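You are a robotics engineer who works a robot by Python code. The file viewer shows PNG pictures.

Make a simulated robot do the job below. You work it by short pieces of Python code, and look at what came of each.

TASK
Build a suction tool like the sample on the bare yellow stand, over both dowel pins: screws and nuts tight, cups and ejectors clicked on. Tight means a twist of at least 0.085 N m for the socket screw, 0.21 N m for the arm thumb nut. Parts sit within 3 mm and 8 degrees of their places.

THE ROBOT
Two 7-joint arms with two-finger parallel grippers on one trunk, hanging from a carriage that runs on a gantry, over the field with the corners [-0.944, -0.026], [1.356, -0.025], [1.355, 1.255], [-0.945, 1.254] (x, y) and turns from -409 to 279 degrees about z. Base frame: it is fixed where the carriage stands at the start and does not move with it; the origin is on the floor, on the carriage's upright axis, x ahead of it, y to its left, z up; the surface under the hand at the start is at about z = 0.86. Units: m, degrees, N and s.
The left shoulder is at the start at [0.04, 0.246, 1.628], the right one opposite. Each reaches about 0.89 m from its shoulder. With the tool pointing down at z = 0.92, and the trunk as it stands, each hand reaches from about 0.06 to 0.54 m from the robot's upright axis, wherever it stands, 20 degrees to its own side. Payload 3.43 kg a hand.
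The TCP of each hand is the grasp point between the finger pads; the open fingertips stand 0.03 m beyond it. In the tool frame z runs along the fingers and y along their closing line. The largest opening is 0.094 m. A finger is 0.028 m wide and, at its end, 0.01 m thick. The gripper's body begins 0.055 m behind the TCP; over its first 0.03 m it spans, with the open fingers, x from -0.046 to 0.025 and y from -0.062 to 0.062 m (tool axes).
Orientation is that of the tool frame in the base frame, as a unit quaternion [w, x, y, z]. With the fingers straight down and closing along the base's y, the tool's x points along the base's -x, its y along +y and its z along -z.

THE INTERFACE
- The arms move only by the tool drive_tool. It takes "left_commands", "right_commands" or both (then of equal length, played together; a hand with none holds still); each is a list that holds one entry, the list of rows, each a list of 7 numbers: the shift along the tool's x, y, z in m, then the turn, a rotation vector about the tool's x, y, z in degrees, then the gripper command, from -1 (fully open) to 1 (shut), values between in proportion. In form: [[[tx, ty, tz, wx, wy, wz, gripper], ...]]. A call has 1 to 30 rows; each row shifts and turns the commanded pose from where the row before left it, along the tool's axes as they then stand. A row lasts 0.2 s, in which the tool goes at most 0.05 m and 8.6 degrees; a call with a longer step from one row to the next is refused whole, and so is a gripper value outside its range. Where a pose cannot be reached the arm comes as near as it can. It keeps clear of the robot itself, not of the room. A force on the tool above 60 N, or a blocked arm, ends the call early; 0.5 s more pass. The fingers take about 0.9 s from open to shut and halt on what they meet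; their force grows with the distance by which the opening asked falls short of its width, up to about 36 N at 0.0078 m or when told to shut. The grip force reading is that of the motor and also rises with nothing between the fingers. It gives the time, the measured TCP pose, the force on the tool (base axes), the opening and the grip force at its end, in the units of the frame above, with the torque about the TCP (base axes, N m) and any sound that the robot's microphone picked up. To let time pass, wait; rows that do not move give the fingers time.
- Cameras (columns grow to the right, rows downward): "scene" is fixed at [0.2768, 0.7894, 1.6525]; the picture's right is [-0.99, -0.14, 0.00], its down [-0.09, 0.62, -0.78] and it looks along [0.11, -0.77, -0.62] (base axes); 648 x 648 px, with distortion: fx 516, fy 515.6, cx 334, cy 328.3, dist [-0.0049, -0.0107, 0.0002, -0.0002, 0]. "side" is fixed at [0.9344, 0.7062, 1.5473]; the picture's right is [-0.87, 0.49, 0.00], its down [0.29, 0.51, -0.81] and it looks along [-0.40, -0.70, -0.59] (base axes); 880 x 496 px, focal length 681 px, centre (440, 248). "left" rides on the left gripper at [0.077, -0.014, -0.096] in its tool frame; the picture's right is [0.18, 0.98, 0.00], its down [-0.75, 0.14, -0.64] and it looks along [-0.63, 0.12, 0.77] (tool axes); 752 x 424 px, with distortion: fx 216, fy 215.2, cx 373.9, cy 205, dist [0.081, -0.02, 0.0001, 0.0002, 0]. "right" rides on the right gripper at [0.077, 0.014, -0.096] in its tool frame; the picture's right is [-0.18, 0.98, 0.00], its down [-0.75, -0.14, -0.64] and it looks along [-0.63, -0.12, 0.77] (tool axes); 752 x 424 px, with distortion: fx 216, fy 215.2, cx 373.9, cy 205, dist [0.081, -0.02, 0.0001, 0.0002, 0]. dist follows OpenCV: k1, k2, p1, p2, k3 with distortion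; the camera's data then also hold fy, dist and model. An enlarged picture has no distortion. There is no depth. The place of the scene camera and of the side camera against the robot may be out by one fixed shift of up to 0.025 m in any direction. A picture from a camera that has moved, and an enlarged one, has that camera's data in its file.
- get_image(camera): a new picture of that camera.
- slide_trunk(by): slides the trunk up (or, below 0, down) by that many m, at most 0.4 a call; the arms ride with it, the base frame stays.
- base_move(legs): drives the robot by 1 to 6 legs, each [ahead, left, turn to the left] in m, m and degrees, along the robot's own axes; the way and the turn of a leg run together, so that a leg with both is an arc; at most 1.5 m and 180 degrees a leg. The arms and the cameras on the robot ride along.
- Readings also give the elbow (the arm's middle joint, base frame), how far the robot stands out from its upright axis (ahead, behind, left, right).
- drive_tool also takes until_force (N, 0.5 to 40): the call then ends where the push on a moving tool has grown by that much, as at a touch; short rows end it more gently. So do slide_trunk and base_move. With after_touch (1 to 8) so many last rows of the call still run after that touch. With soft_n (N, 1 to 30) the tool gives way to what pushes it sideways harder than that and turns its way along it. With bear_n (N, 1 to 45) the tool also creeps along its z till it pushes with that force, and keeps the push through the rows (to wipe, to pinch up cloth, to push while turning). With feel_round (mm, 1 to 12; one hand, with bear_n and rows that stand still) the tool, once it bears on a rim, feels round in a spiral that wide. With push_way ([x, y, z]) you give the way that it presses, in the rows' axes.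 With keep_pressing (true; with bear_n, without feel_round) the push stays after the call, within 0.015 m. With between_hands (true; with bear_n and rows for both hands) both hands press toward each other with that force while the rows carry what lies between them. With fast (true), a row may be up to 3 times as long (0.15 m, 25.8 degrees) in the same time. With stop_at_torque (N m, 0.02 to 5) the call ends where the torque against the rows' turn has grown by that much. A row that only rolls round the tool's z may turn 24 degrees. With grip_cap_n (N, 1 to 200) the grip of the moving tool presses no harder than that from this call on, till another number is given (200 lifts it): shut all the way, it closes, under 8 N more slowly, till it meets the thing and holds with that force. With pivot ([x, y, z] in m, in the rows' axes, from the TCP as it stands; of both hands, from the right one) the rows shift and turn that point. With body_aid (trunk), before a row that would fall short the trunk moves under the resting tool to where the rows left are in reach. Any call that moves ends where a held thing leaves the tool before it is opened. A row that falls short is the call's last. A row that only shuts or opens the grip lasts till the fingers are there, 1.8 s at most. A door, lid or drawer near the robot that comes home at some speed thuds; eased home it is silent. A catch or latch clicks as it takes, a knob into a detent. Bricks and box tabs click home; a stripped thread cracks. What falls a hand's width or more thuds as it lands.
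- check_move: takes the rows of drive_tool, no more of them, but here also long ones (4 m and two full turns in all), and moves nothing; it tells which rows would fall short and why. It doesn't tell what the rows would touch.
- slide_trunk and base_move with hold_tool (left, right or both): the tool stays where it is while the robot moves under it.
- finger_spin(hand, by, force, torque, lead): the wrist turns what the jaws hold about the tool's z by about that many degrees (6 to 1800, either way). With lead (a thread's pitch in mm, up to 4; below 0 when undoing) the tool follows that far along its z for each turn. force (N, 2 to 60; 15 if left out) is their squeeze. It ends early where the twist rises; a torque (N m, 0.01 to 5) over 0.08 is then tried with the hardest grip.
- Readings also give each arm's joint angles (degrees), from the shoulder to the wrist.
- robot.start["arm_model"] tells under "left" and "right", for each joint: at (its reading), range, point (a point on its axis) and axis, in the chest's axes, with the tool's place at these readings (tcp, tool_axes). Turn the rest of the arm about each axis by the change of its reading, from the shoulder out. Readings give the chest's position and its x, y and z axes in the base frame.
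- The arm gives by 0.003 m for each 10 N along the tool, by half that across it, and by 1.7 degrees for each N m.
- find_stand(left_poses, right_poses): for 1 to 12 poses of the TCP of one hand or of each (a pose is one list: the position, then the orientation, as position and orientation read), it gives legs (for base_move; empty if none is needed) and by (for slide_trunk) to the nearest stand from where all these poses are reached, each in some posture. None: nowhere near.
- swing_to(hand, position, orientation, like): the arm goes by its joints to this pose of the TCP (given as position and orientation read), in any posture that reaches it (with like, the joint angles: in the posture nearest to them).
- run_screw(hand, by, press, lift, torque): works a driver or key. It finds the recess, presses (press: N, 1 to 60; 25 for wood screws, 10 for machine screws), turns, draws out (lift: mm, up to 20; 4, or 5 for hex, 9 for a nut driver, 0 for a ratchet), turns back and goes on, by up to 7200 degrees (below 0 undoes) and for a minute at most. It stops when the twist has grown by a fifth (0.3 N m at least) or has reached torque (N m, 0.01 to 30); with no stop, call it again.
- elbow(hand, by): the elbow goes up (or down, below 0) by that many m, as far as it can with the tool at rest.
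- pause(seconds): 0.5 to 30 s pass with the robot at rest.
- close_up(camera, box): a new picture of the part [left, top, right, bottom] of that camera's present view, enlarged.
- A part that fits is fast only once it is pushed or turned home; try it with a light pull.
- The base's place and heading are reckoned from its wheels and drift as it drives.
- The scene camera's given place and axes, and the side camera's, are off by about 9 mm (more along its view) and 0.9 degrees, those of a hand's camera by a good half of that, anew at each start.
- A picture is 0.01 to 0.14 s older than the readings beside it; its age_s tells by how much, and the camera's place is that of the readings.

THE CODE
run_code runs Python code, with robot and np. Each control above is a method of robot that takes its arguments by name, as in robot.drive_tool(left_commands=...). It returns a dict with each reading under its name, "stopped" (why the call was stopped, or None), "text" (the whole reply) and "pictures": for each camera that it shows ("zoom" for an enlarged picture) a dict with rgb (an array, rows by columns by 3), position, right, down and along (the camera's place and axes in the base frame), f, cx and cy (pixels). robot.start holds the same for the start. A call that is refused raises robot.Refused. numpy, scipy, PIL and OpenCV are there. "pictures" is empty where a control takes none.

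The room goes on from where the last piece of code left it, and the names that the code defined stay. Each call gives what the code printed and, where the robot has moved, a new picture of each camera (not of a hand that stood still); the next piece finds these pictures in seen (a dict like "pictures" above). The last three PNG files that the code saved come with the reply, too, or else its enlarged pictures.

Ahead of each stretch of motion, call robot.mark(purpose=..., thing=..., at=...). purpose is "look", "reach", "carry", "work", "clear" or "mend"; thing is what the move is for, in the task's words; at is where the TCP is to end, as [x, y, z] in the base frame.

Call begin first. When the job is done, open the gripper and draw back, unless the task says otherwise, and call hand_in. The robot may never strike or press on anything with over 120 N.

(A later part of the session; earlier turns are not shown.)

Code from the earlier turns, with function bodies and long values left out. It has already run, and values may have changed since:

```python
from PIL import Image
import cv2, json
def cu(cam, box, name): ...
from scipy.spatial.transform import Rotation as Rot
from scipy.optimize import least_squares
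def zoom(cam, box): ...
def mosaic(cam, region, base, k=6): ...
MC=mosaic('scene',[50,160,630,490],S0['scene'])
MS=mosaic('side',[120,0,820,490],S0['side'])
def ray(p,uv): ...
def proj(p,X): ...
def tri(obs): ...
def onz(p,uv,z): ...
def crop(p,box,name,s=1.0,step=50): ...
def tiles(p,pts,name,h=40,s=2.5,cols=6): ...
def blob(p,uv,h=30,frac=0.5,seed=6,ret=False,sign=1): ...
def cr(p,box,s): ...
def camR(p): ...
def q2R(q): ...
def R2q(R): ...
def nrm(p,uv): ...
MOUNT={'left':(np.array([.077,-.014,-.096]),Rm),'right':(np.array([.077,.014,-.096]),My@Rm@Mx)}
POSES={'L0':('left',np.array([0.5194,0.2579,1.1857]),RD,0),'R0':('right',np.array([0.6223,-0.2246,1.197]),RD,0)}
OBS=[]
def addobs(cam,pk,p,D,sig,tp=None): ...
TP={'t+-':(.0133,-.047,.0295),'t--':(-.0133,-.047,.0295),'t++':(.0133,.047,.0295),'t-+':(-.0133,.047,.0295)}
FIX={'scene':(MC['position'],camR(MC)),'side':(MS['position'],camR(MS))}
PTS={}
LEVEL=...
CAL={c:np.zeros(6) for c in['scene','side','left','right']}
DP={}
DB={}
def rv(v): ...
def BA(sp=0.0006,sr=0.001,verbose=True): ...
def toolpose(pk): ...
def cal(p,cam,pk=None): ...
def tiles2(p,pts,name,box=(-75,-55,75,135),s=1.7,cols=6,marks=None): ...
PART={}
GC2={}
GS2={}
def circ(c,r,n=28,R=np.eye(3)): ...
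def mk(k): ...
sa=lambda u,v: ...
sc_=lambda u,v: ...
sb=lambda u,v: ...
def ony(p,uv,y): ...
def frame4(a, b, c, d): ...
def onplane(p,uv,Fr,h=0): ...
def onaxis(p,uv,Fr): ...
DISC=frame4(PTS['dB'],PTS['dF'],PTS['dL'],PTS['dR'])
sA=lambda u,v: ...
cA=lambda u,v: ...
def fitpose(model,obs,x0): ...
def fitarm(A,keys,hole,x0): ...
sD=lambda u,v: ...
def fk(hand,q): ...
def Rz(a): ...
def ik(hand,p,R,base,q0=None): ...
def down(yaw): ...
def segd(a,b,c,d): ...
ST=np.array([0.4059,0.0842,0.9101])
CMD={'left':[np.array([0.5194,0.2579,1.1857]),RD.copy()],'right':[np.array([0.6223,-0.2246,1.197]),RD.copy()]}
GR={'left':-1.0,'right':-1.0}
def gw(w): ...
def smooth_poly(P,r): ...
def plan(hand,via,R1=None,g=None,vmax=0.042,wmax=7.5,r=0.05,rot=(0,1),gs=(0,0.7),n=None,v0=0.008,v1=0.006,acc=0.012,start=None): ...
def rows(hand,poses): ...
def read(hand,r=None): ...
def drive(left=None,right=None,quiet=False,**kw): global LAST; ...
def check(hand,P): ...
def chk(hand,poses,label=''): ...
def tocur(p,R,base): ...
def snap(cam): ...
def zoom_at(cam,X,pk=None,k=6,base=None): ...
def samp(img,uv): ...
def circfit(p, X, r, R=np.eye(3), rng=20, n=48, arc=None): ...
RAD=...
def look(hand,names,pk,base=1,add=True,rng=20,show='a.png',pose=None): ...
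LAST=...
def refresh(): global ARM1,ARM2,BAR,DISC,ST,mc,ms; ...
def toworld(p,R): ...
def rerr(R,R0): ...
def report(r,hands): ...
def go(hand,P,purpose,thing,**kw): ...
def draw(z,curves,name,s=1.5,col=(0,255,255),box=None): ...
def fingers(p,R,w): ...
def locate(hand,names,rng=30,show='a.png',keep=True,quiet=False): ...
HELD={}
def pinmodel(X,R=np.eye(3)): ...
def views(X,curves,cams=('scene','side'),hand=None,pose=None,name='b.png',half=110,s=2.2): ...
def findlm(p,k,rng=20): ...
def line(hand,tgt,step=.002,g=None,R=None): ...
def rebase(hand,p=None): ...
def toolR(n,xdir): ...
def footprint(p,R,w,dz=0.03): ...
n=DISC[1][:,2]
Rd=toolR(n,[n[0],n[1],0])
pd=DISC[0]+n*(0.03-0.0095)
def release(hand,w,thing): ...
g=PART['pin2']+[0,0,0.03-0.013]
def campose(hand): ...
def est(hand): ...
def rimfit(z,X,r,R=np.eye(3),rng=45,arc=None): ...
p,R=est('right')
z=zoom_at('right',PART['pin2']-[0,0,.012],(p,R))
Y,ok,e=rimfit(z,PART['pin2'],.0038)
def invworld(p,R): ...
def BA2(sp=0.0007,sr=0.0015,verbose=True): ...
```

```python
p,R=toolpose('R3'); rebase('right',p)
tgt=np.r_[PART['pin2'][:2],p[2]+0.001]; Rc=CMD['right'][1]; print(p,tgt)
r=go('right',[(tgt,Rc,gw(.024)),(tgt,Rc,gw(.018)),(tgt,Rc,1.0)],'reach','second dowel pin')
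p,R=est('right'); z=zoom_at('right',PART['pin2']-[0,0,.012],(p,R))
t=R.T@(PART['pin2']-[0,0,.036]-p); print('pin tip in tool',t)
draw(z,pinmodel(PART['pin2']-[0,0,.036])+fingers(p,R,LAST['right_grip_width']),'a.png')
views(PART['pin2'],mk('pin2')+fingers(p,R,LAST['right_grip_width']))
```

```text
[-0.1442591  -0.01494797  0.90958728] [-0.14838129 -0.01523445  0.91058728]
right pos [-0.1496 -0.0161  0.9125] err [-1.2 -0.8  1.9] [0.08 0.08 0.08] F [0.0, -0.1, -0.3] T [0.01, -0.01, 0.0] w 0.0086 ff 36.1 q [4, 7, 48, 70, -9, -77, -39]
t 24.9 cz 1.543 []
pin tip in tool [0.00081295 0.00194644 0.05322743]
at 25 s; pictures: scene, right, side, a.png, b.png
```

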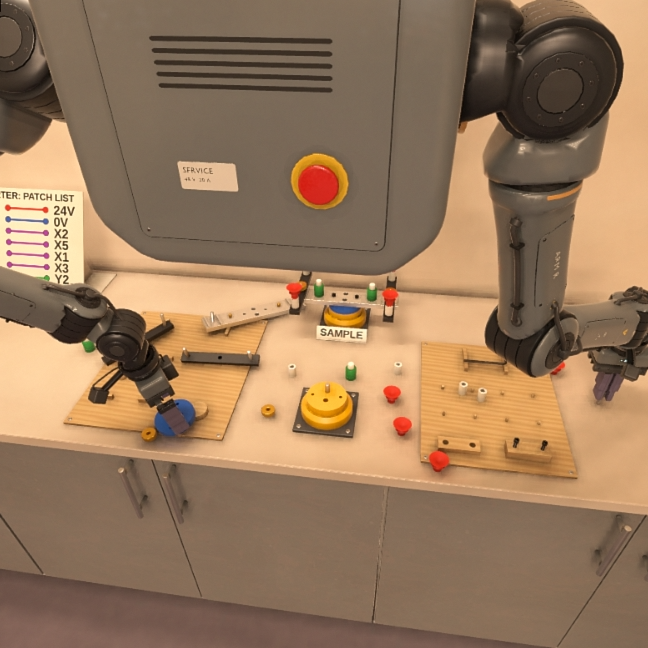

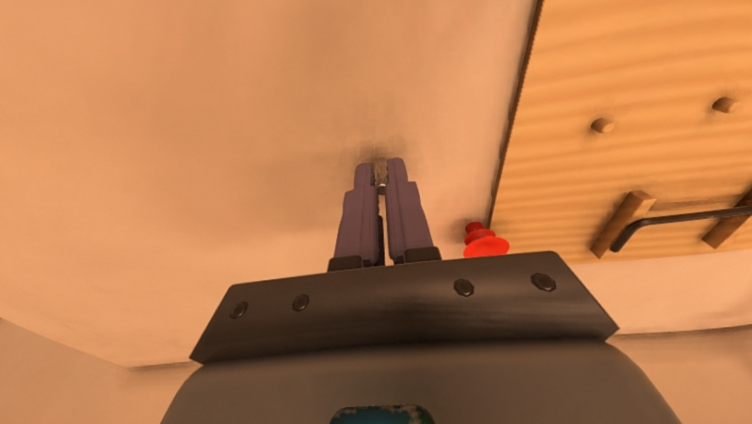

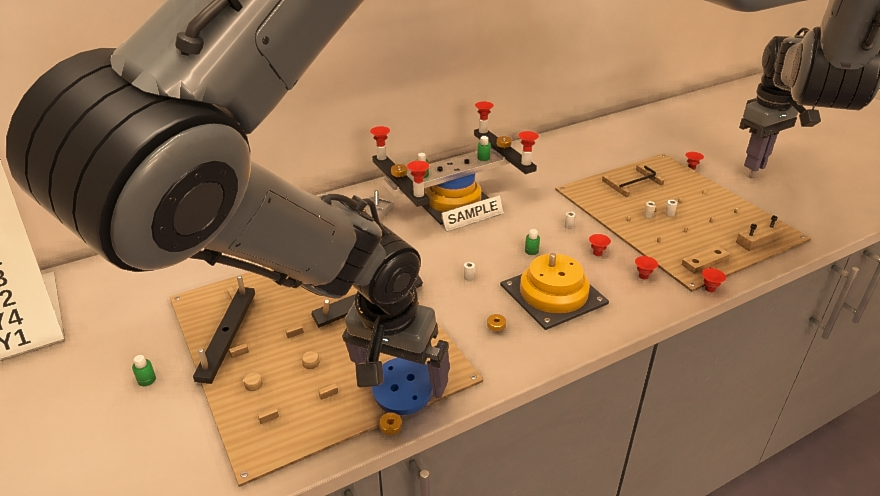

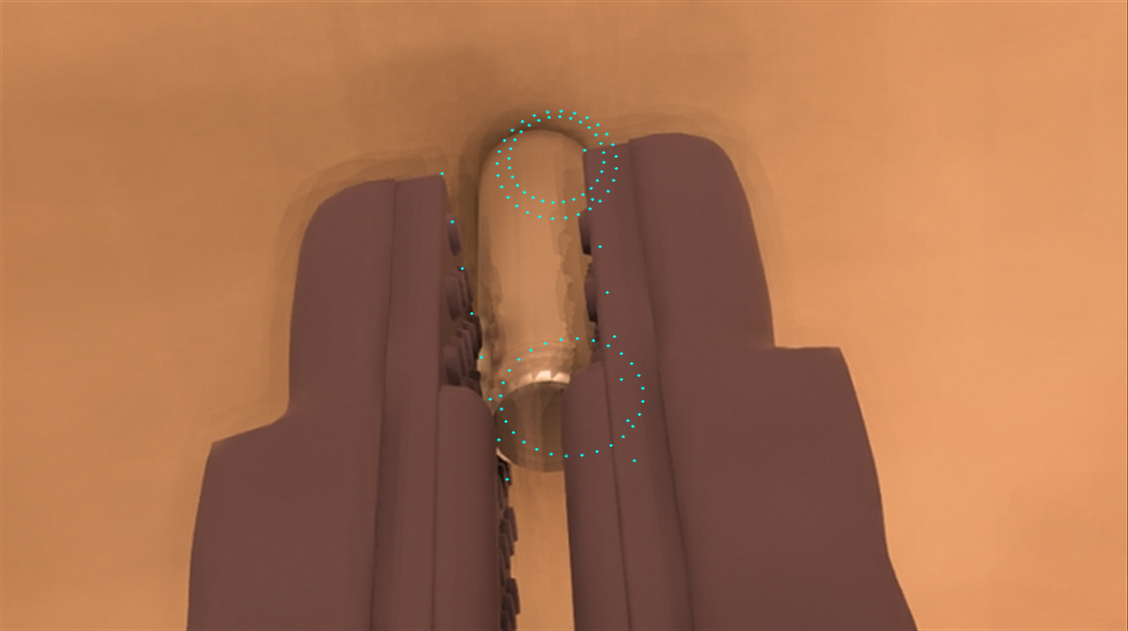

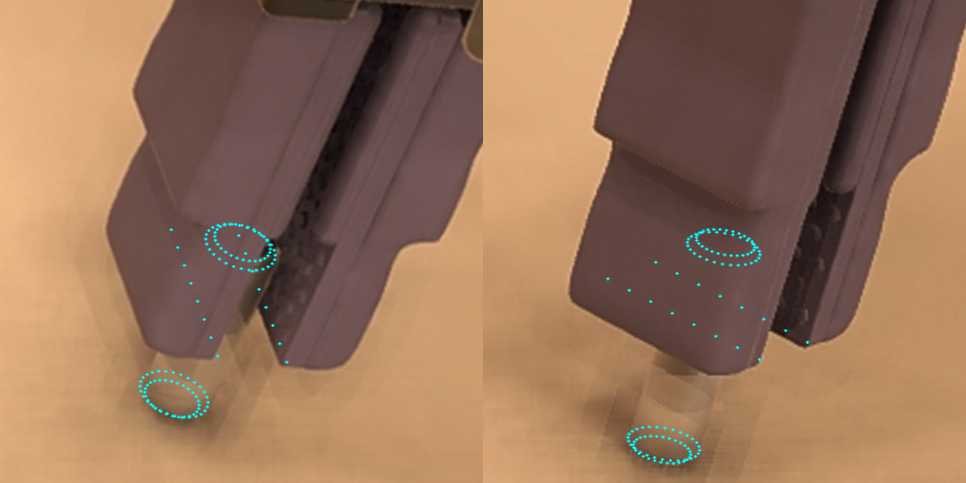

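```python
t=np.array([-0.0001,0,0.0530]); HELD['right']=t
rebase('right',CMD['right'][0]+[-.0005,-.0003,.0008])
p=CMD['right'][0]; Rc=CMD['right'][1]
tgt=PTS['hF']+[0,0,.005]-Rc@t
def still(P,n=2): return list(P)+[P[-1]]*n
r=go('right',still(plan('right',[p+[0,0,.10],tgt+[0,0,.04],tgt],r=.05,v1=.003,acc=.010),2),'carry','second dowel pin')
p,R=locate('right',['st_fl','st_fr','hL','hR','RB_fl','LB_fr'])
X=p+R@t; print('pin tip vs hole',((X-PTS['hF'])*1000).round(2))
views(X,pinmodel(X)+[circ(PTS['hF'],.0054)],hand='right',pose=(p,R))
```

```text
right pos [0.4043 0.0973 0.9687] err [-1.9  1.   1.3] [0.08 0.08 0.08] F [0.1, 0.1, -0.5] T [0.0, 0.01, -0.01] w 0.0086 ff 36.3 q [-10, 14, -55, 104, 6, -87, 51]
t 29.4 cz 1.543 []
R15 used {'st_fl': 0.3, 'st_fr': 0.1, 'hL': 0.3, 'RB_fl': 0.1} 
  true [0.4042 0.0977 0.9686] vs read [-0.1  0.4 -0.1] vs cmd [-2.    1.44  1.23] [ 0.09  0.05 -0.  ]
pin tip vs hole [-2.05  1.53  6.23]
at 29 s; pictures: scene, right, side, a.png, b.png
```

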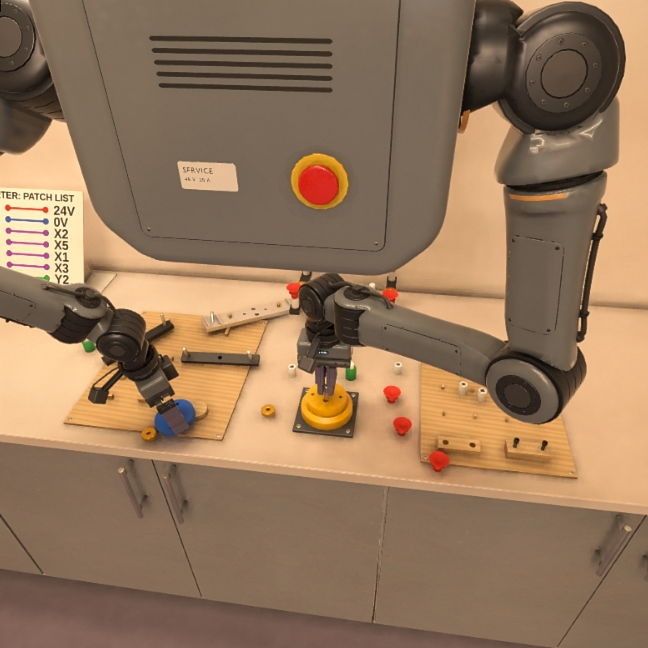

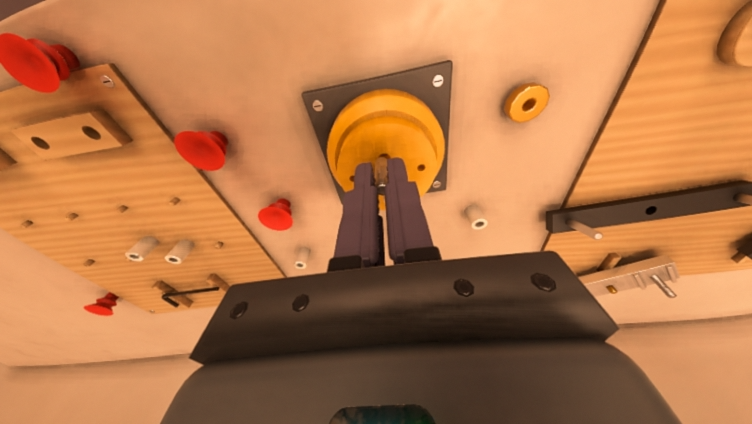

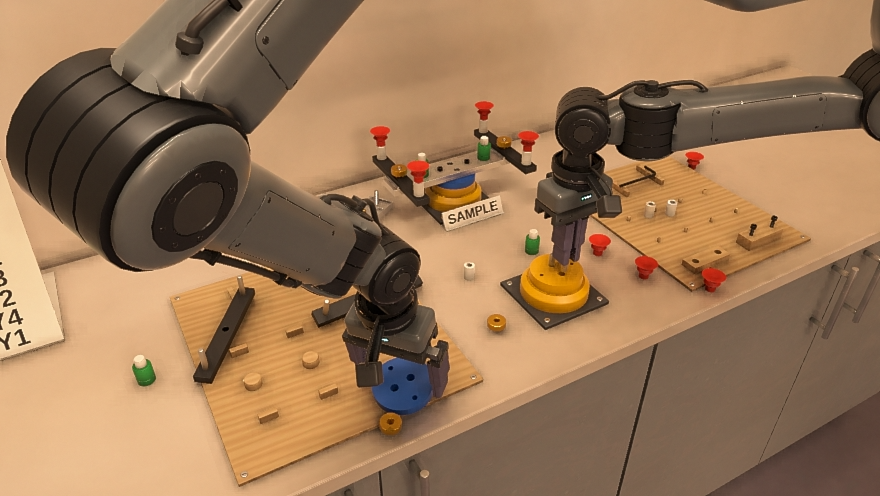

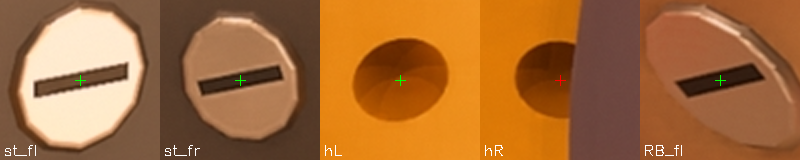

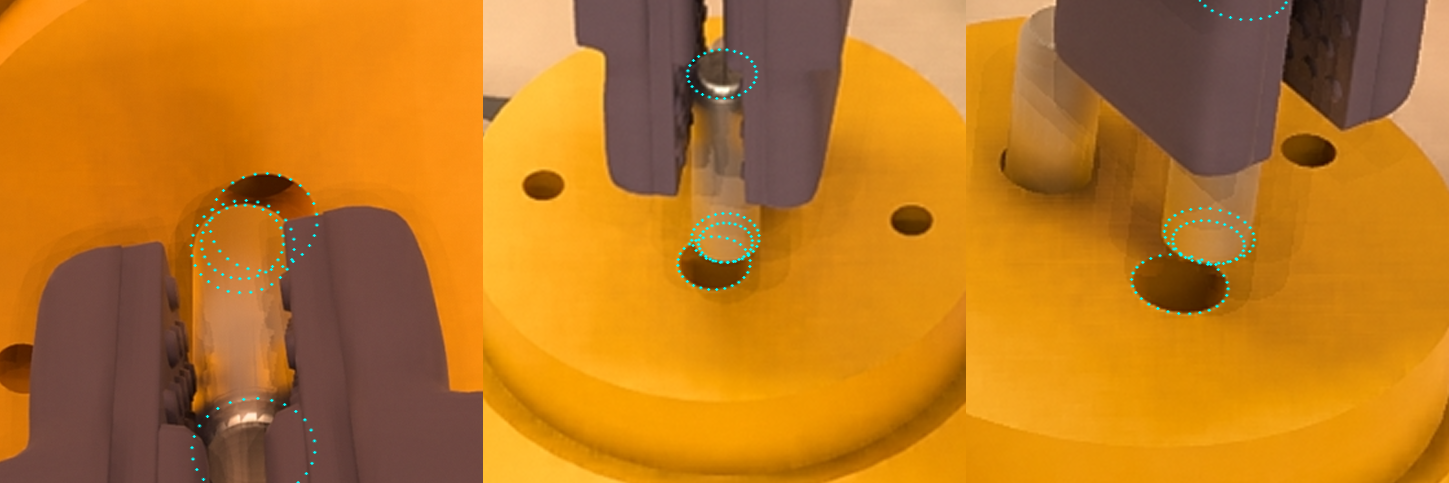

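```python
def descend(hand,p,dxy,gap,depth,step=.002,R=None):
    # from true pose p: correct sideways over the first part of the gap, then straight down
    rebase(hand,p); R0=CMD[hand][1]; R=R0 if R is None else R; g=GR[hand]; d=np.r_[dxy[:2],0]
    P=[(p+d*.7-[0,0,min(.001,gap*.2)],R,g),(p+d-[0,0,min(.002,gap*.4)],R,g)]
    z0=min(.002,gap*.4); n=int(np.ceil((gap+depth-z0)/step))
    return P+[(p+d-[0,0,z0+(gap+depth-z0)*i/n],R,g) for i in range(1,n+1)]
d=PTS['hF']-X
r=go('right',descend('right',p,d,-d[2],.021),'carry','second dowel pin',until_force=8)
p,R=locate('right',['st_fl','st_fr','hL','RB_fl'])
X=p+R@t; print('pin tip vs hole',((X-PTS['hF'])*1000).round(2))
views(PTS['hF'],pinmodel(X)+[circ(PTS['hF'],.0054)],hand='right',pose=(p,R))
```

```text
STOPPED: stopped in row 8 (right hand): the force on the tool changed by as much as was asked; the commanded pose now lies on the row's line, as far along as the tool got
right pos [0.4078 0.0957 0.9615] err [ 1.6 -0.5 20.1] [0.24 0.24 0.08] F [-0.9, 1.3, -0.8] T [0.09, 0.0, 0.0] w 0.0086 ff 35.8 q [-10, 13, -55, 102, 6, -86, 50]
t 31.4 cz 1.543 ["stopped in row 8 (right hand): the force on the tool changed by as much as was asked; the commanded pose now lies on the row's line, as far along as the tool got"]
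R16 used {'st_fl': 0.1, 'st_fr': 0.1, 'hL': 0.3, 'RB_fl': 0.1} 
  true [0.4066 0.0961 0.9616] vs read [-1.1  0.4  0.1] vs cmd [ 0.43 -0.06 20.19] [ 0.25  0.16 -0.  ]
pin tip vs hole [ 0.33  0.09 -0.81]
at 31 s; pictures: scene, right, side, a.png, b.png
```

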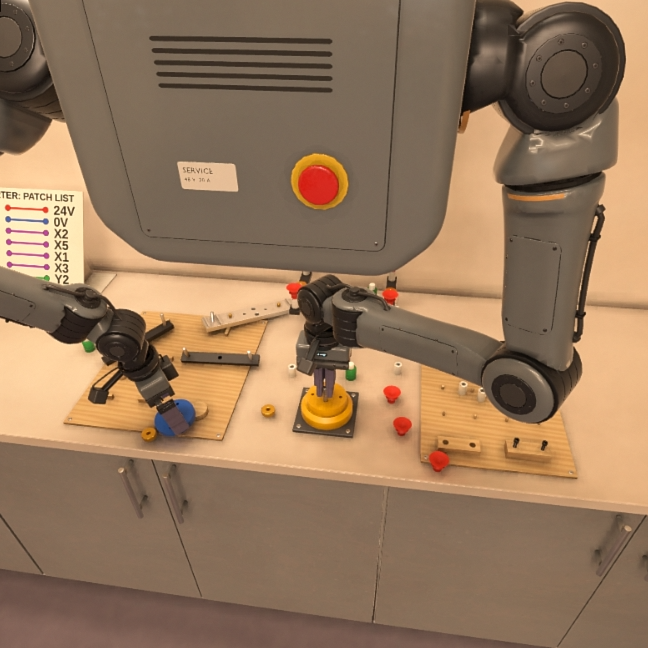

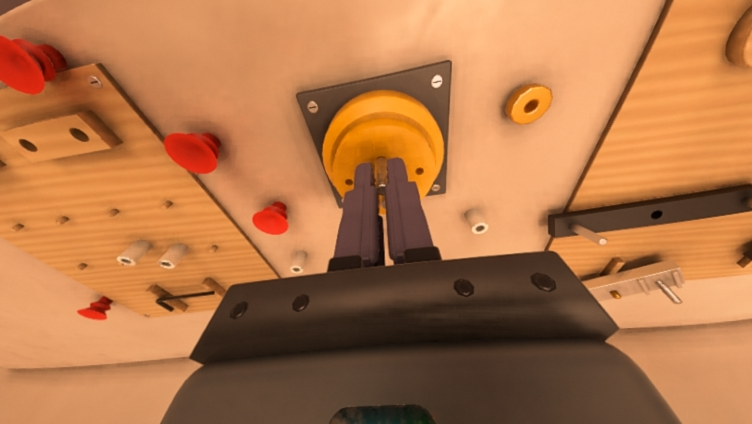

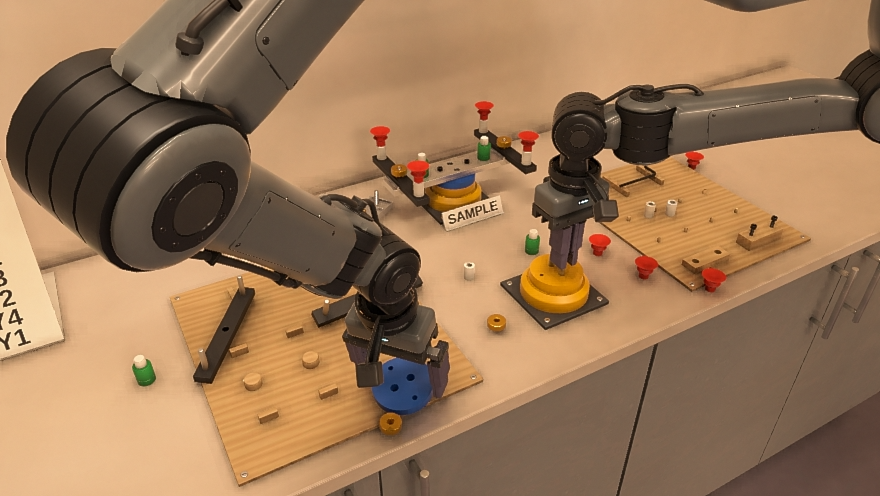

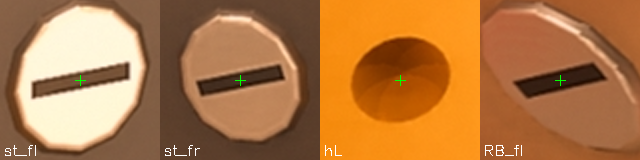

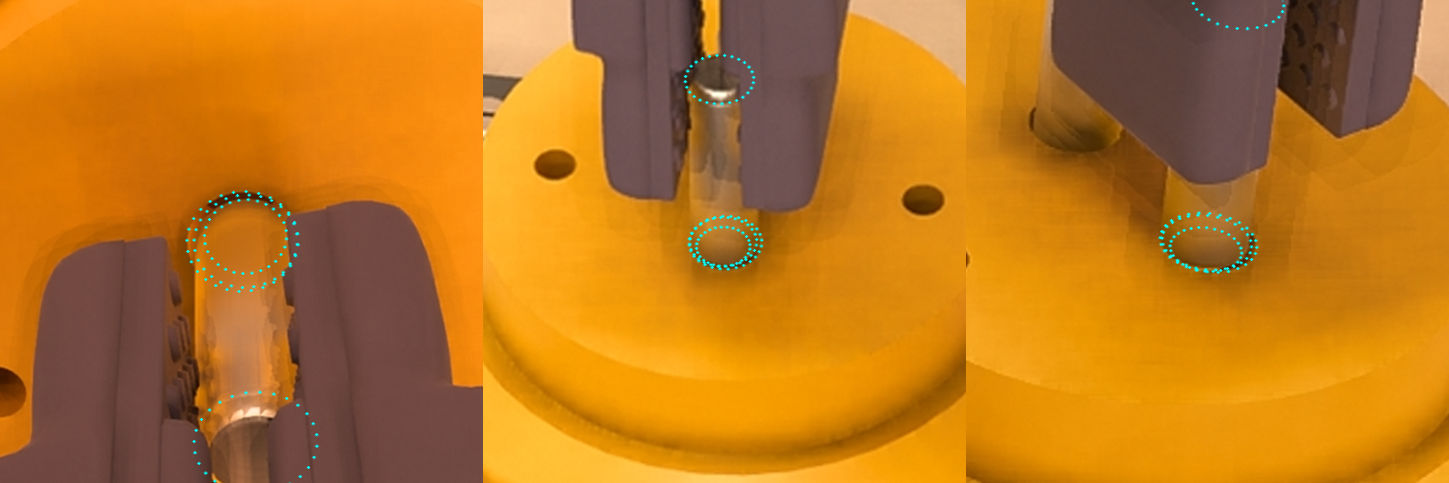

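```python
rebase('right',p); Rc=CMD['right'][1]; q=p+[-.0005,.0006,0]
P=[(q,Rc,1.0)]+[(q-[0,0,.0015*i],Rc,1.0) for i in range(1,14)]
r=go('right',P,'carry','second dowel pin',until_force=9)
p,R=locate('right',['st_fl','st_fr','hL','RB_fl'])
X=p+R@t; print('pin tip vs hole',((X-PTS['hF'])*1000).round(2))
views(PTS['hF'],pinmodel(X)+[circ(PTS['hF'],.0054)],hand='right',pose=(p,R))
```

```text
STOPPED: stopped in row 14 (right hand): the force on the tool changed by as much as was asked; the commanded pose now lies on the row's line, as far along as the tool got
right pos [0.406  0.0961 0.9472] err [-0.2 -0.6  5.1] [0.24 0.08 0.08] F [0.0, 1.7, 1.0] T [0.07, -0.03, -0.01] w 0.0086 ff 35.7 q [-10, 13, -55, 100, 6, -84, 50]
t 34.8 cz 1.543 ["stopped in row 14 (right hand): the force on the tool changed by as much as was asked; the commanded pose now lies on the row's line, as far along as the tool got"]
R17 used {'st_fl': 0.2, 'st_fr': 0.3, 'hL': 0.4, 'RB_fl': 0.1} 
  true [0.4063 0.0962 0.9467] vs read [ 0.4  0.1 -0.5] vs cmd [ 0.2  -0.55  4.66] [0.23 0.07 0.02]
pin tip vs hole [  0.11   0.12 -15.64]
at 35 s; pictures: scene, right, side, a.png, b.png
```

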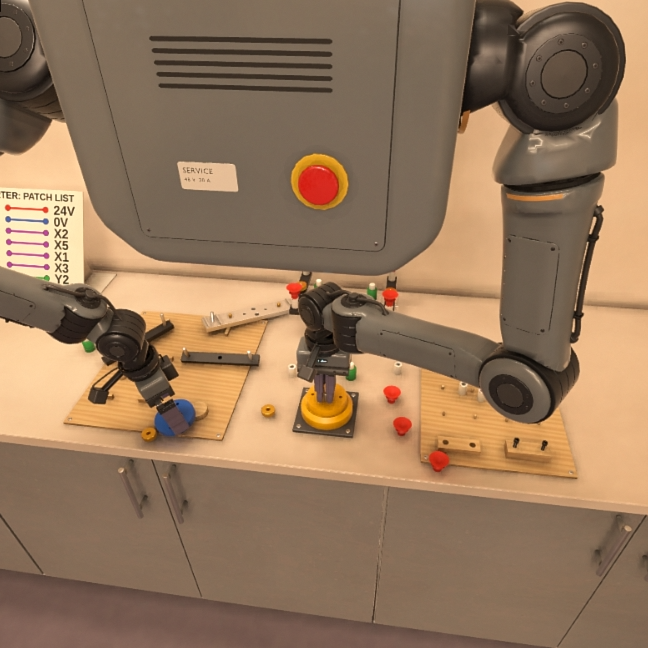

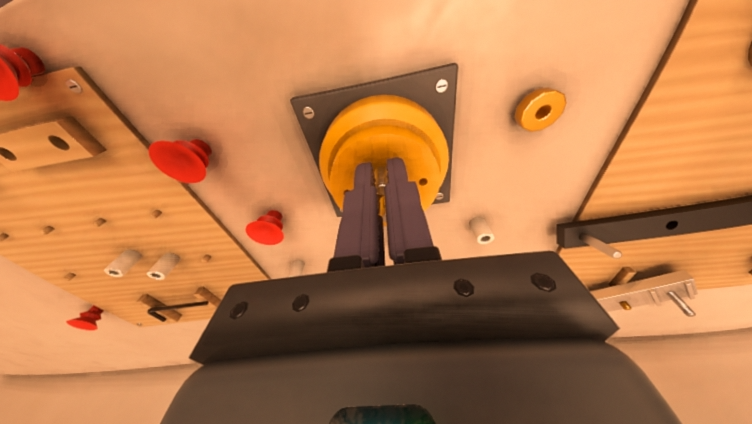

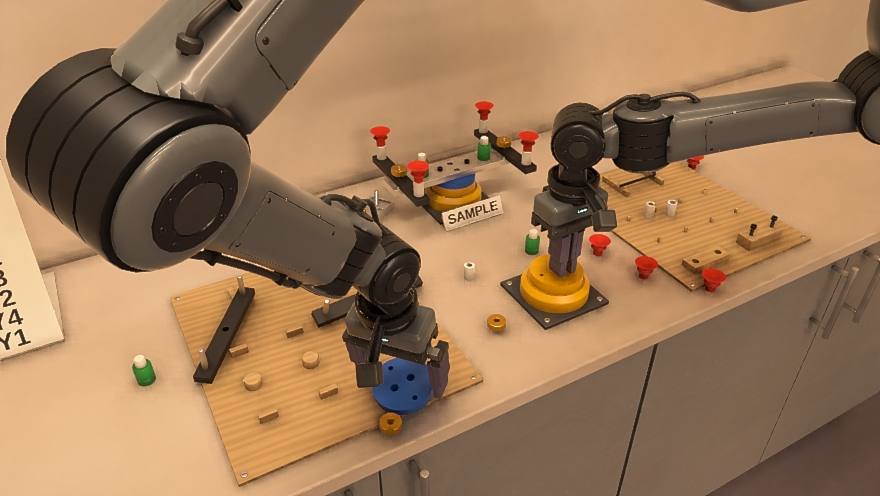

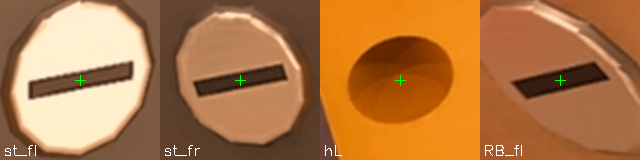

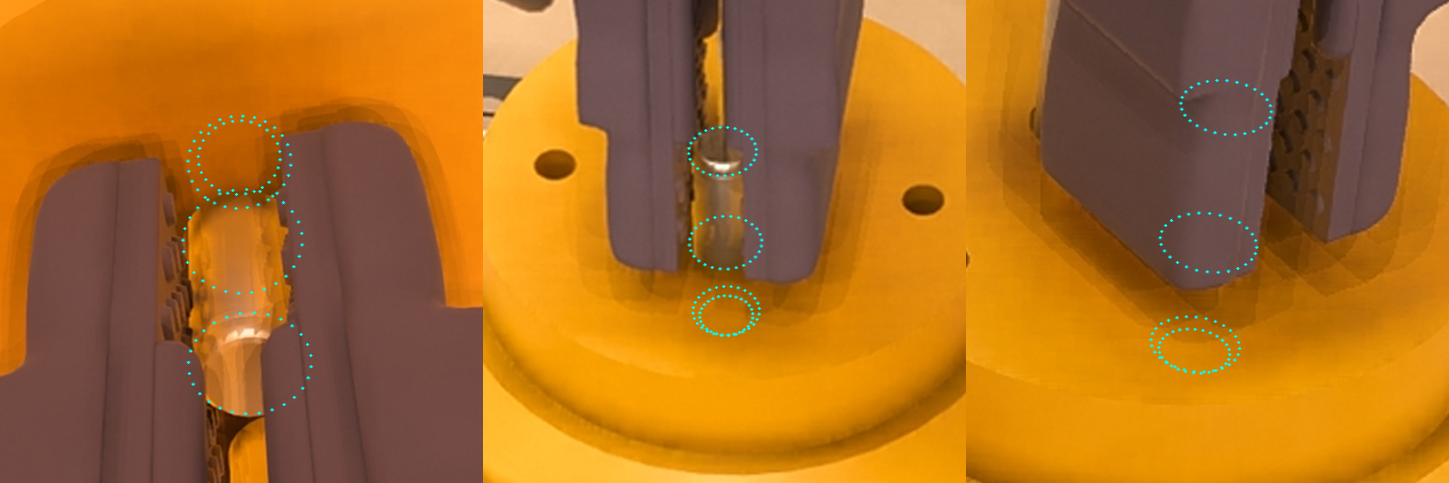

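```python
rebase('right',p)
release('right',.022,'second dowel pin')
p=CMD['right'][0]; g=PART['sc1']+[0,0,.03+.012]
r=go('right',plan('right',[p+[0,0,.055],g+[0,0,.05],g],down(90),g=gw(.024),r=.04),'reach','first socket screw')
for k in('hF','hB'):
    X=PTS[k]+[0,0,.020]
    zs=[zoom_at(c,X) for c in('scene','side')]; f=[circfit(z,X,.0038,rng=6) for z in zs]
    Y,e=tri([(z,a[0]) for z,a in zip(zs,f)]); print(k,((Y-PTS[k])*1000).round(2),np.round(e,5),[a[1:] for a in f])
views(ST+[0,0,.01],pinmodel(PTS['hF']-[0,0,.016])[2:]+pinmodel(PTS['hB']-[0,0,.016])[2:],s=3)
```

```text
right pos [0.406  0.0944 0.9466] err [-0.4 -1.8 -0.1] [0.24 0.08 0.08] F [-0.6, 0.1, -0.4] T [-0.01, -0.01, 0.0] w 0.0223 ff 0.0 q [-10, 13, -55, 99, 6, -84, 50]
t 35.5 cz 1.543 []
right pos [0.0457 0.1427 0.949 ] err [-0.5 -0.6  2.1] [ 0.16  0.   -0.08] F [1.0, -0.3, -0.6] T [0.03, 0.01, -0.02] w 0.0233 ff 0.0 q [-41, 31, 8, 110, -55, -54, 64]
t 40.1 cz 1.5437 []
hF [-0.1  -0.48 19.77] [8.e-05 8.e-05] [(1.0, 0.4943505016719121), (1.0, 0.6833932049588695)]
hB [-0.25  0.09 19.78] [0.00011 0.00011] [(1.0, 0.3094471789072641), (1.0, 0.7247465198816874)]
at 40 s; pictures: scene, right, side, b.png
```

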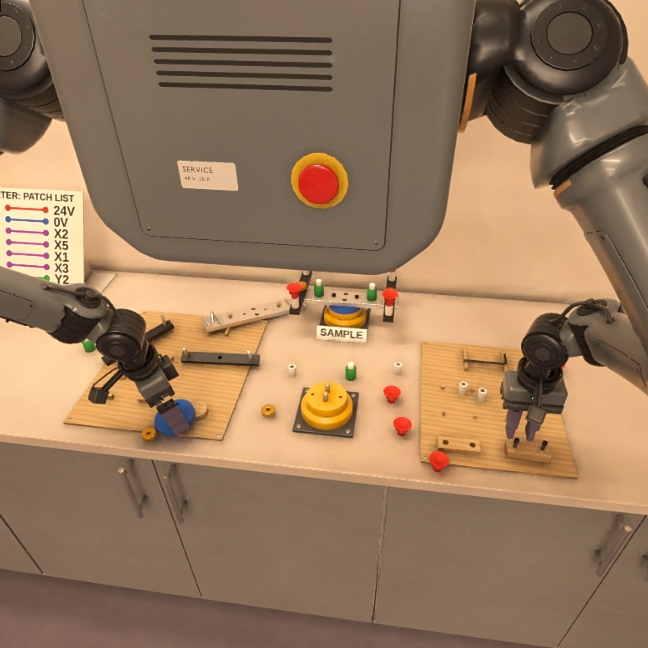

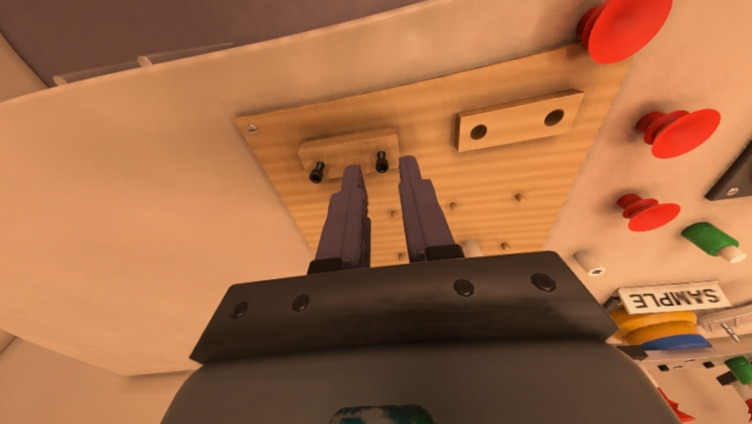

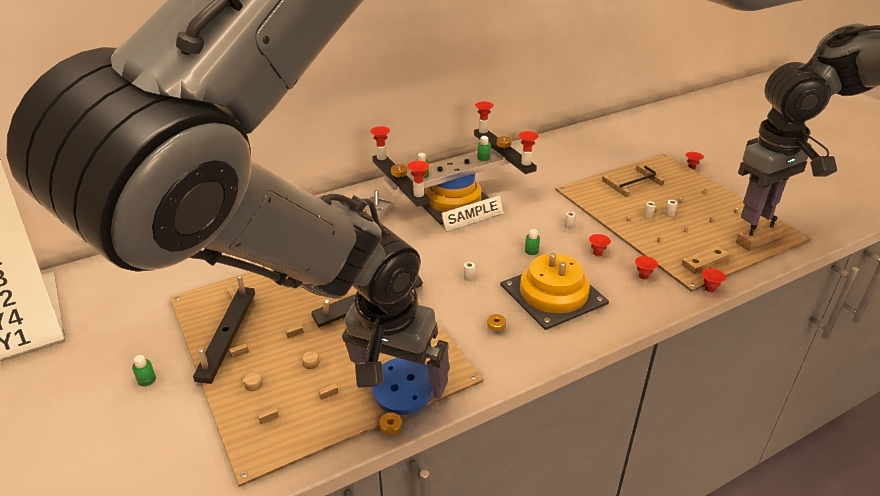

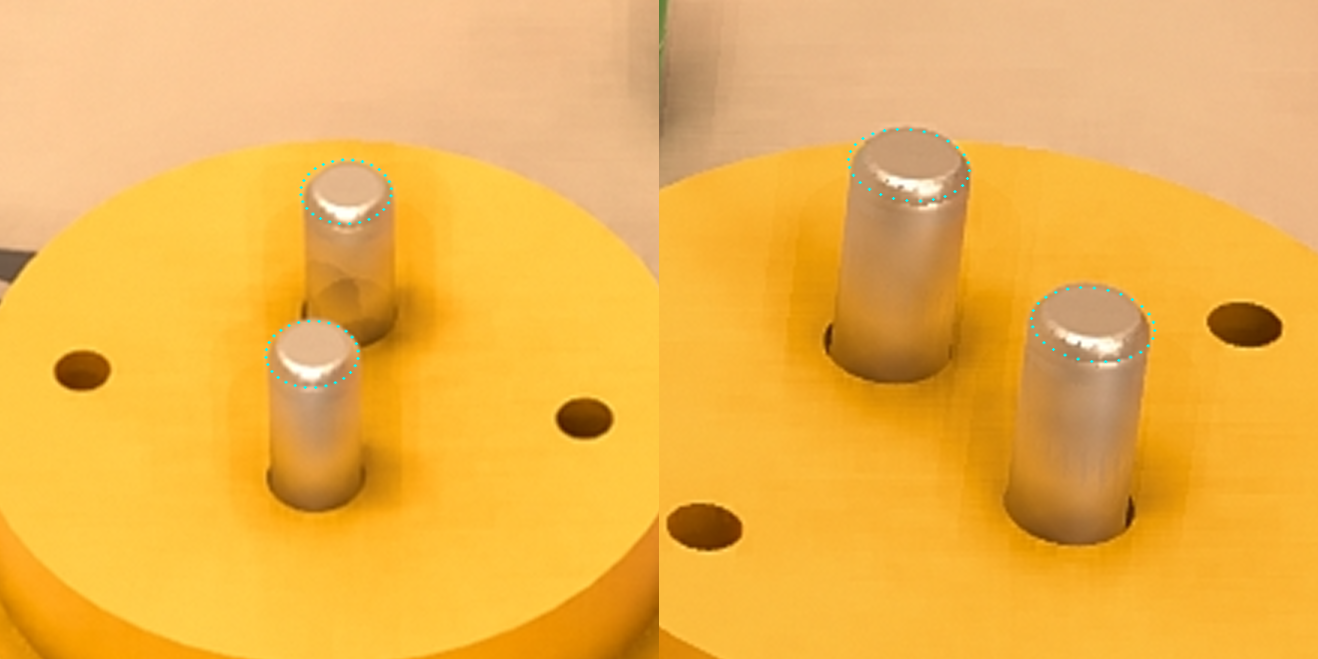

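```python
p,R=toolpose('L14'); rebase('left',p)
n=DISC[1][:,2]; Rd=toolR(n,[n[0],n[1],0]); pd=DISC[0]+n*(0.03-0.0095)
E=R@CMD['left'][1].T   # standing turn error of the hand
CMD['left'][1]=R.copy()
r=go('left',still(plan('left',[pd+n*.012,pd],Rd,r=.006,vmax=.008,v0=.004,v1=.002,rot=(0,.6)),1),'reach','blue disc')
p,R=locate('left',['dL','dR','dB','dF','a1h'],rng=40)
print('disc in tool',(R.T@(DISC[0]-p)*1000).round(2),(R.T@DISC[1]).round(3))
```

```text
left pos [0.7033 0.1546 0.9042] err [-0.4 -1.  -0.6] [-0.22  0.12  0.03] F [-0.7, 0.1, 0.4] T [0.0, -0.02, 0.02] w 0.0939 ff 0.1 q [-29, 55, -37, 107, -16, -36, 24]
t 41.1 cz 1.5437 []
L18 used {'dL': 0.2, 'dR': 0.1, 'dB': 0.3, 'dF': 0.2, 'a1h': 0.0} 
  true [0.7032 0.1553 0.9035] vs read [-0.1  0.7 -0.7] vs cmd [-0.52 -0.31 -1.31] [-0.21  0.13 -0.04]
disc in tool [ 0.41  0.07 19.1 ] [[-0.553  0.833 -0.004]
 [ 0.833  0.553  0.001]
 [ 0.003 -0.003 -1.   ]]
at 41 s; pictures: scene, left, side, a.png
```

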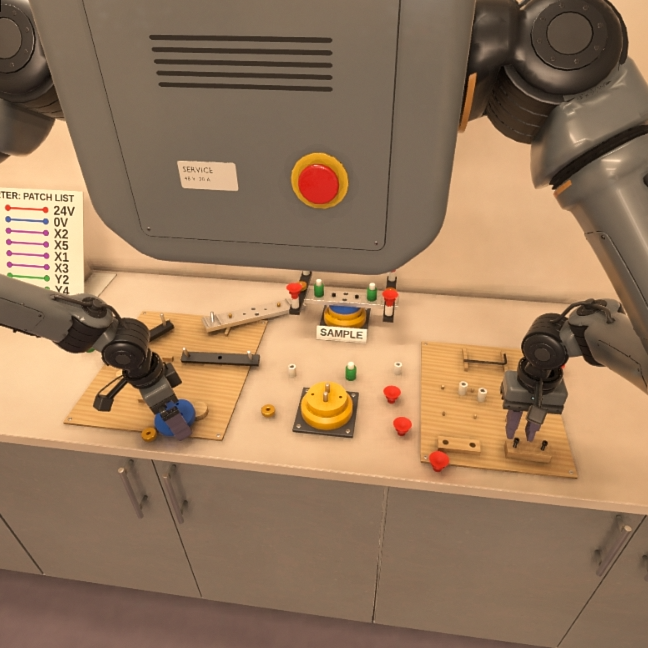

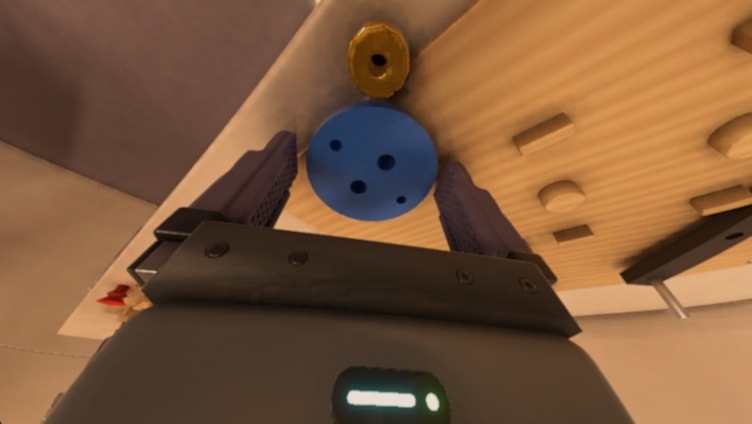

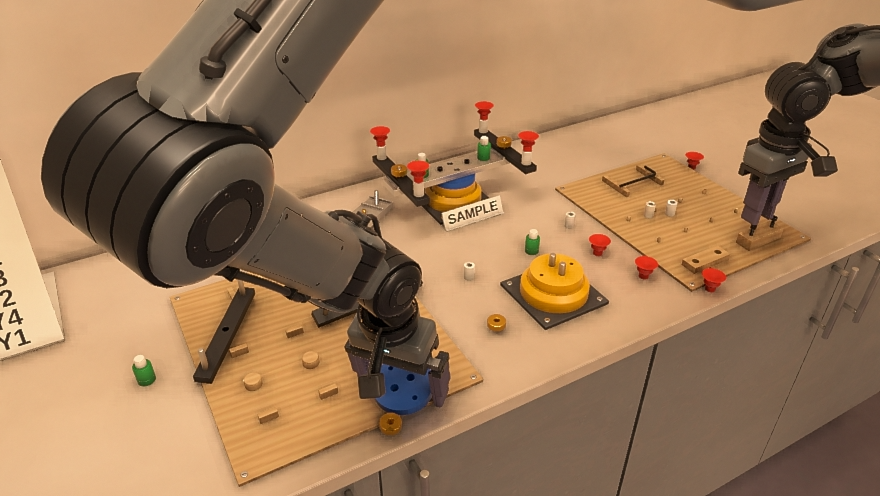

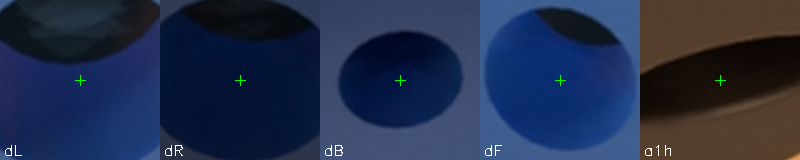

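```python
rebase('left',p); Rc=CMD['left'][1]; tgt=p+n*.001
r=go('left',[(tgt,Rc,gw(.088)),(tgt,Rc,1.0)],'reach','blue disc')
DM={'dB':(.028,0,0),'dF':(-.028,0,0),'dL':(0,.0125,0),'dR':(0,-.0125,0)}
def held_pose(hand,model,radii,T0,rng=15,extra=None,show='a.png',prior=(.002,.02)):
    # pose of a held part in the tool frame from its holes
    I=(np.zeros(3),np.eye(3)); obs=[]; ims=[]
    for k,m in model.items():
        X=T0[0]+T0[1]@np.array(m); z=zoom_at(hand,X,I); uv,ok,e=circfit(z,X,radii[k],T0[1],rng)
        good=ok>.8 and e<.9
        if good: obs.append((z,np.array(m),uv))
        else: print(k,'rej',ok,e)
        t=cr(z,(uv[0]-80,uv[1]-80,uv[0]+80.001,uv[1]+80.001),1.2); cv2.drawMarker(t,(96,96),(0,255,0) if good else (255,0,0),0,10,1); ims.append(t[:190,:190])
    def res(x):
        return np.concatenate([(proj(z,T0[0]+x[:3]+rv(x[3:])@T0[1]@m)-uv)/.4 for z,m,uv in obs]+[x[:3]/prior[0],x[3:]/prior[1]])
    s=least_squares(res,np.zeros(6),x_scale=.001); print('held shift mm',(s.x[:3]*1000).round(2),'turn',np.degrees(s.x[3:]).round(2),'res',s.fun[:-6].round(1))
    if show: Image.fromarray(np.hstack(ims)).save(show)
    return T0[0]+s.x[:3],rv(s.x[3:])@T0[1]
T0=(R.T@(DISC[0]-tgt),R.T@DISC[1])
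TD=held_pose('left',DM,RAD,T0); print(TD)
```

```text
left pos [0.7041 0.1566 0.9054] err [0.7 1.2 1. ] [-0.23  0.12 -0.08] F [0.4, -0.4, 0.5] T [0.03, -0.04, -0.04] w 0.0778 ff 35.6 q [-29, 55, -37, 107, -17, -36, 24]
t 42.9 cz 1.5437 []
held shift mm [-0.69 -0.09  1.04] turn [-0.46 -0.    0.02] res [-0.2  0.  -0.2  0.   0.2 -0.1  0.2  0. ]
(array([-2.75018185e-04, -1.53137543e-05,  2.11381676e-02]), array([[-0.55369132,  0.83271182, -0.004117  ],
       [ 0.83271513,  0.55365992, -0.00679744],
       [-0.00338089, -0.00719197, -0.99996842]]))
at 43 s; pictures: scene, left, side, a.png
```

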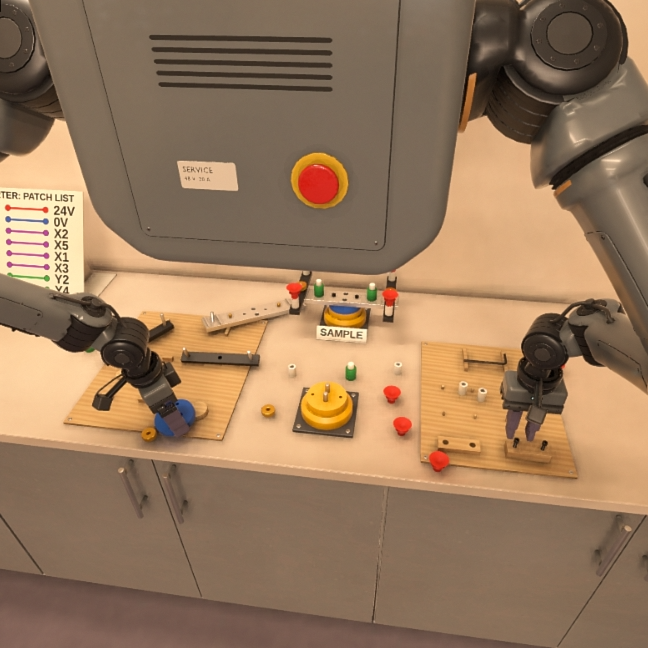

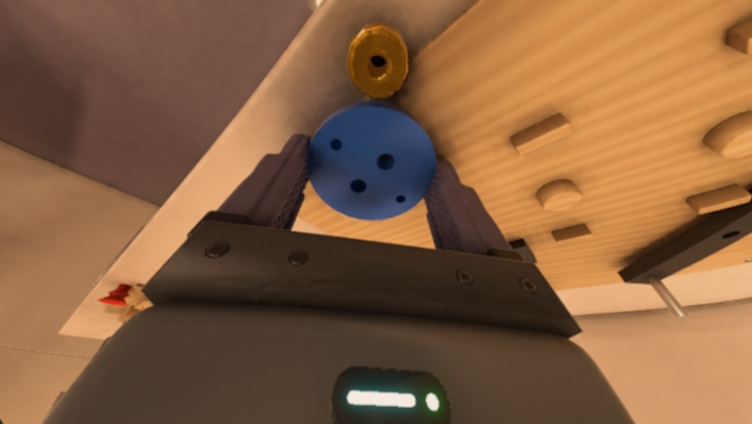

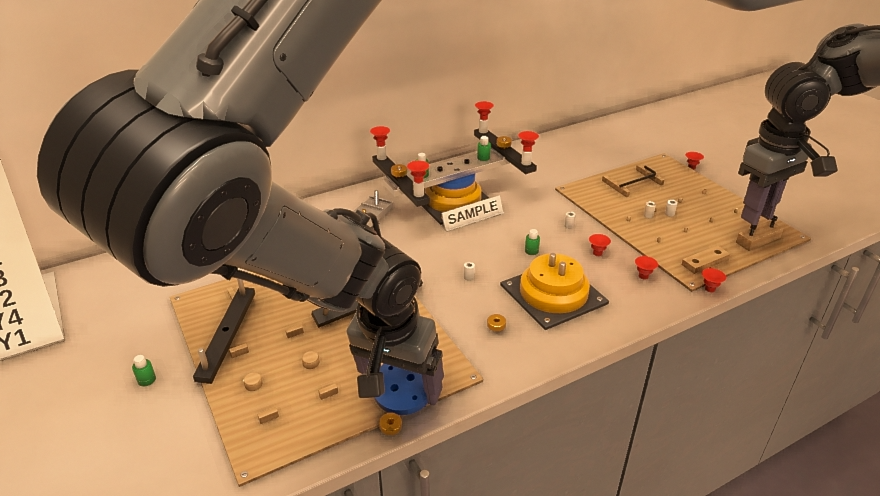

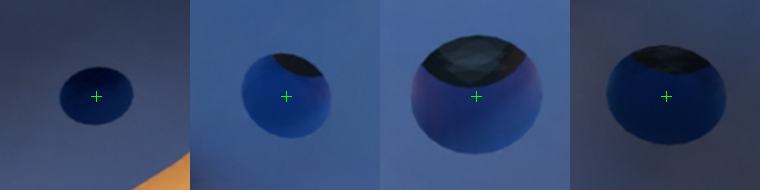

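```python
for k in list(DM): 
    pass
yawST=np.degrees(np.arctan2(*(PTS['hL']-PTS['hR'])[[1,0]])); print('stand yaw',yawST)
RST=Rz(yawST)
def square(Rh):
    # keep only the turn about the tool's z
    a=np.degrees(np.arctan2(Rh[1,0],Rh[0,0])); return Rz(a)@np.diag([1,-1,-1.])
Rh=square(TD[1]); Rt=RST@Rh.T; print('tool yaw',np.degrees(np.arctan2(Rt[1,0],Rt[0,0])))
p,R=est('left'); rebase('left',CMD['left'][0]+n*.001); p=CMD['left'][0]
tgt=ST+[0,0,.020+.005+.012]-Rt@TD[0]
r=go('left',still(plan('left',[p+n*.03+[-.003,-.003,0],[p[0]-.04,p[1]-.01,.99],tgt+[0,0,.022],tgt],Rt,rot=(.07,.88),r=.04,v0=.004,v1=.003,acc=.009),2),'carry','blue disc')
p1,R1=locate('left',['st_fl','st_fr','RB_fl','w1','w2','a2h'])
LAST=robot.pause(seconds=1.0)
p,R=locate('left',['st_fl','st_fr','RB_fl','w1','w2','a2h'])
TD=held_pose('left',DM,RAD,TD,show='c.png')
```

```text
stand yaw 0.0018770622818979545
tool yaw 123.6227182969726
left pos [0.4063 0.0877 0.9695] err [0.2 3.8 2. ] [ 0.01  0.26 -0.26] F [-0.1, 0.7, -0.8] T [-0.01, 0.01, 0.04] w 0.0778 ff 35.3 q [-8, 11, -52, 101, -10, -87, 96]
t 46.8 cz 1.5437 []
L19 used {'st_fl': 0.2, 'st_fr': 0.1} 
  true [0.4062 0.0871 0.9695] vs read [-0.1 -0.6 -0. ] vs cmd [0.16 3.25 2.  ] [-0.01  0.26 -0.31]
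L20 used {'st_fl': 0.1, 'st_fr': 0.0} 
  true [0.4061 0.0875 0.9694] vs read [-0.3 -0.3 -0.2] vs cmd [0.03 3.57 1.92] [-0.01  0.27 -0.37]
held shift mm [-0.05 -0.    0.11] turn [ 0.12 -0.29 -0.04] res [-0.1  0.  -0.1  0.   0.1  0.   0.1 -0.1]
at 48 s; pictures: scene, left, side, a.png, c.png
```

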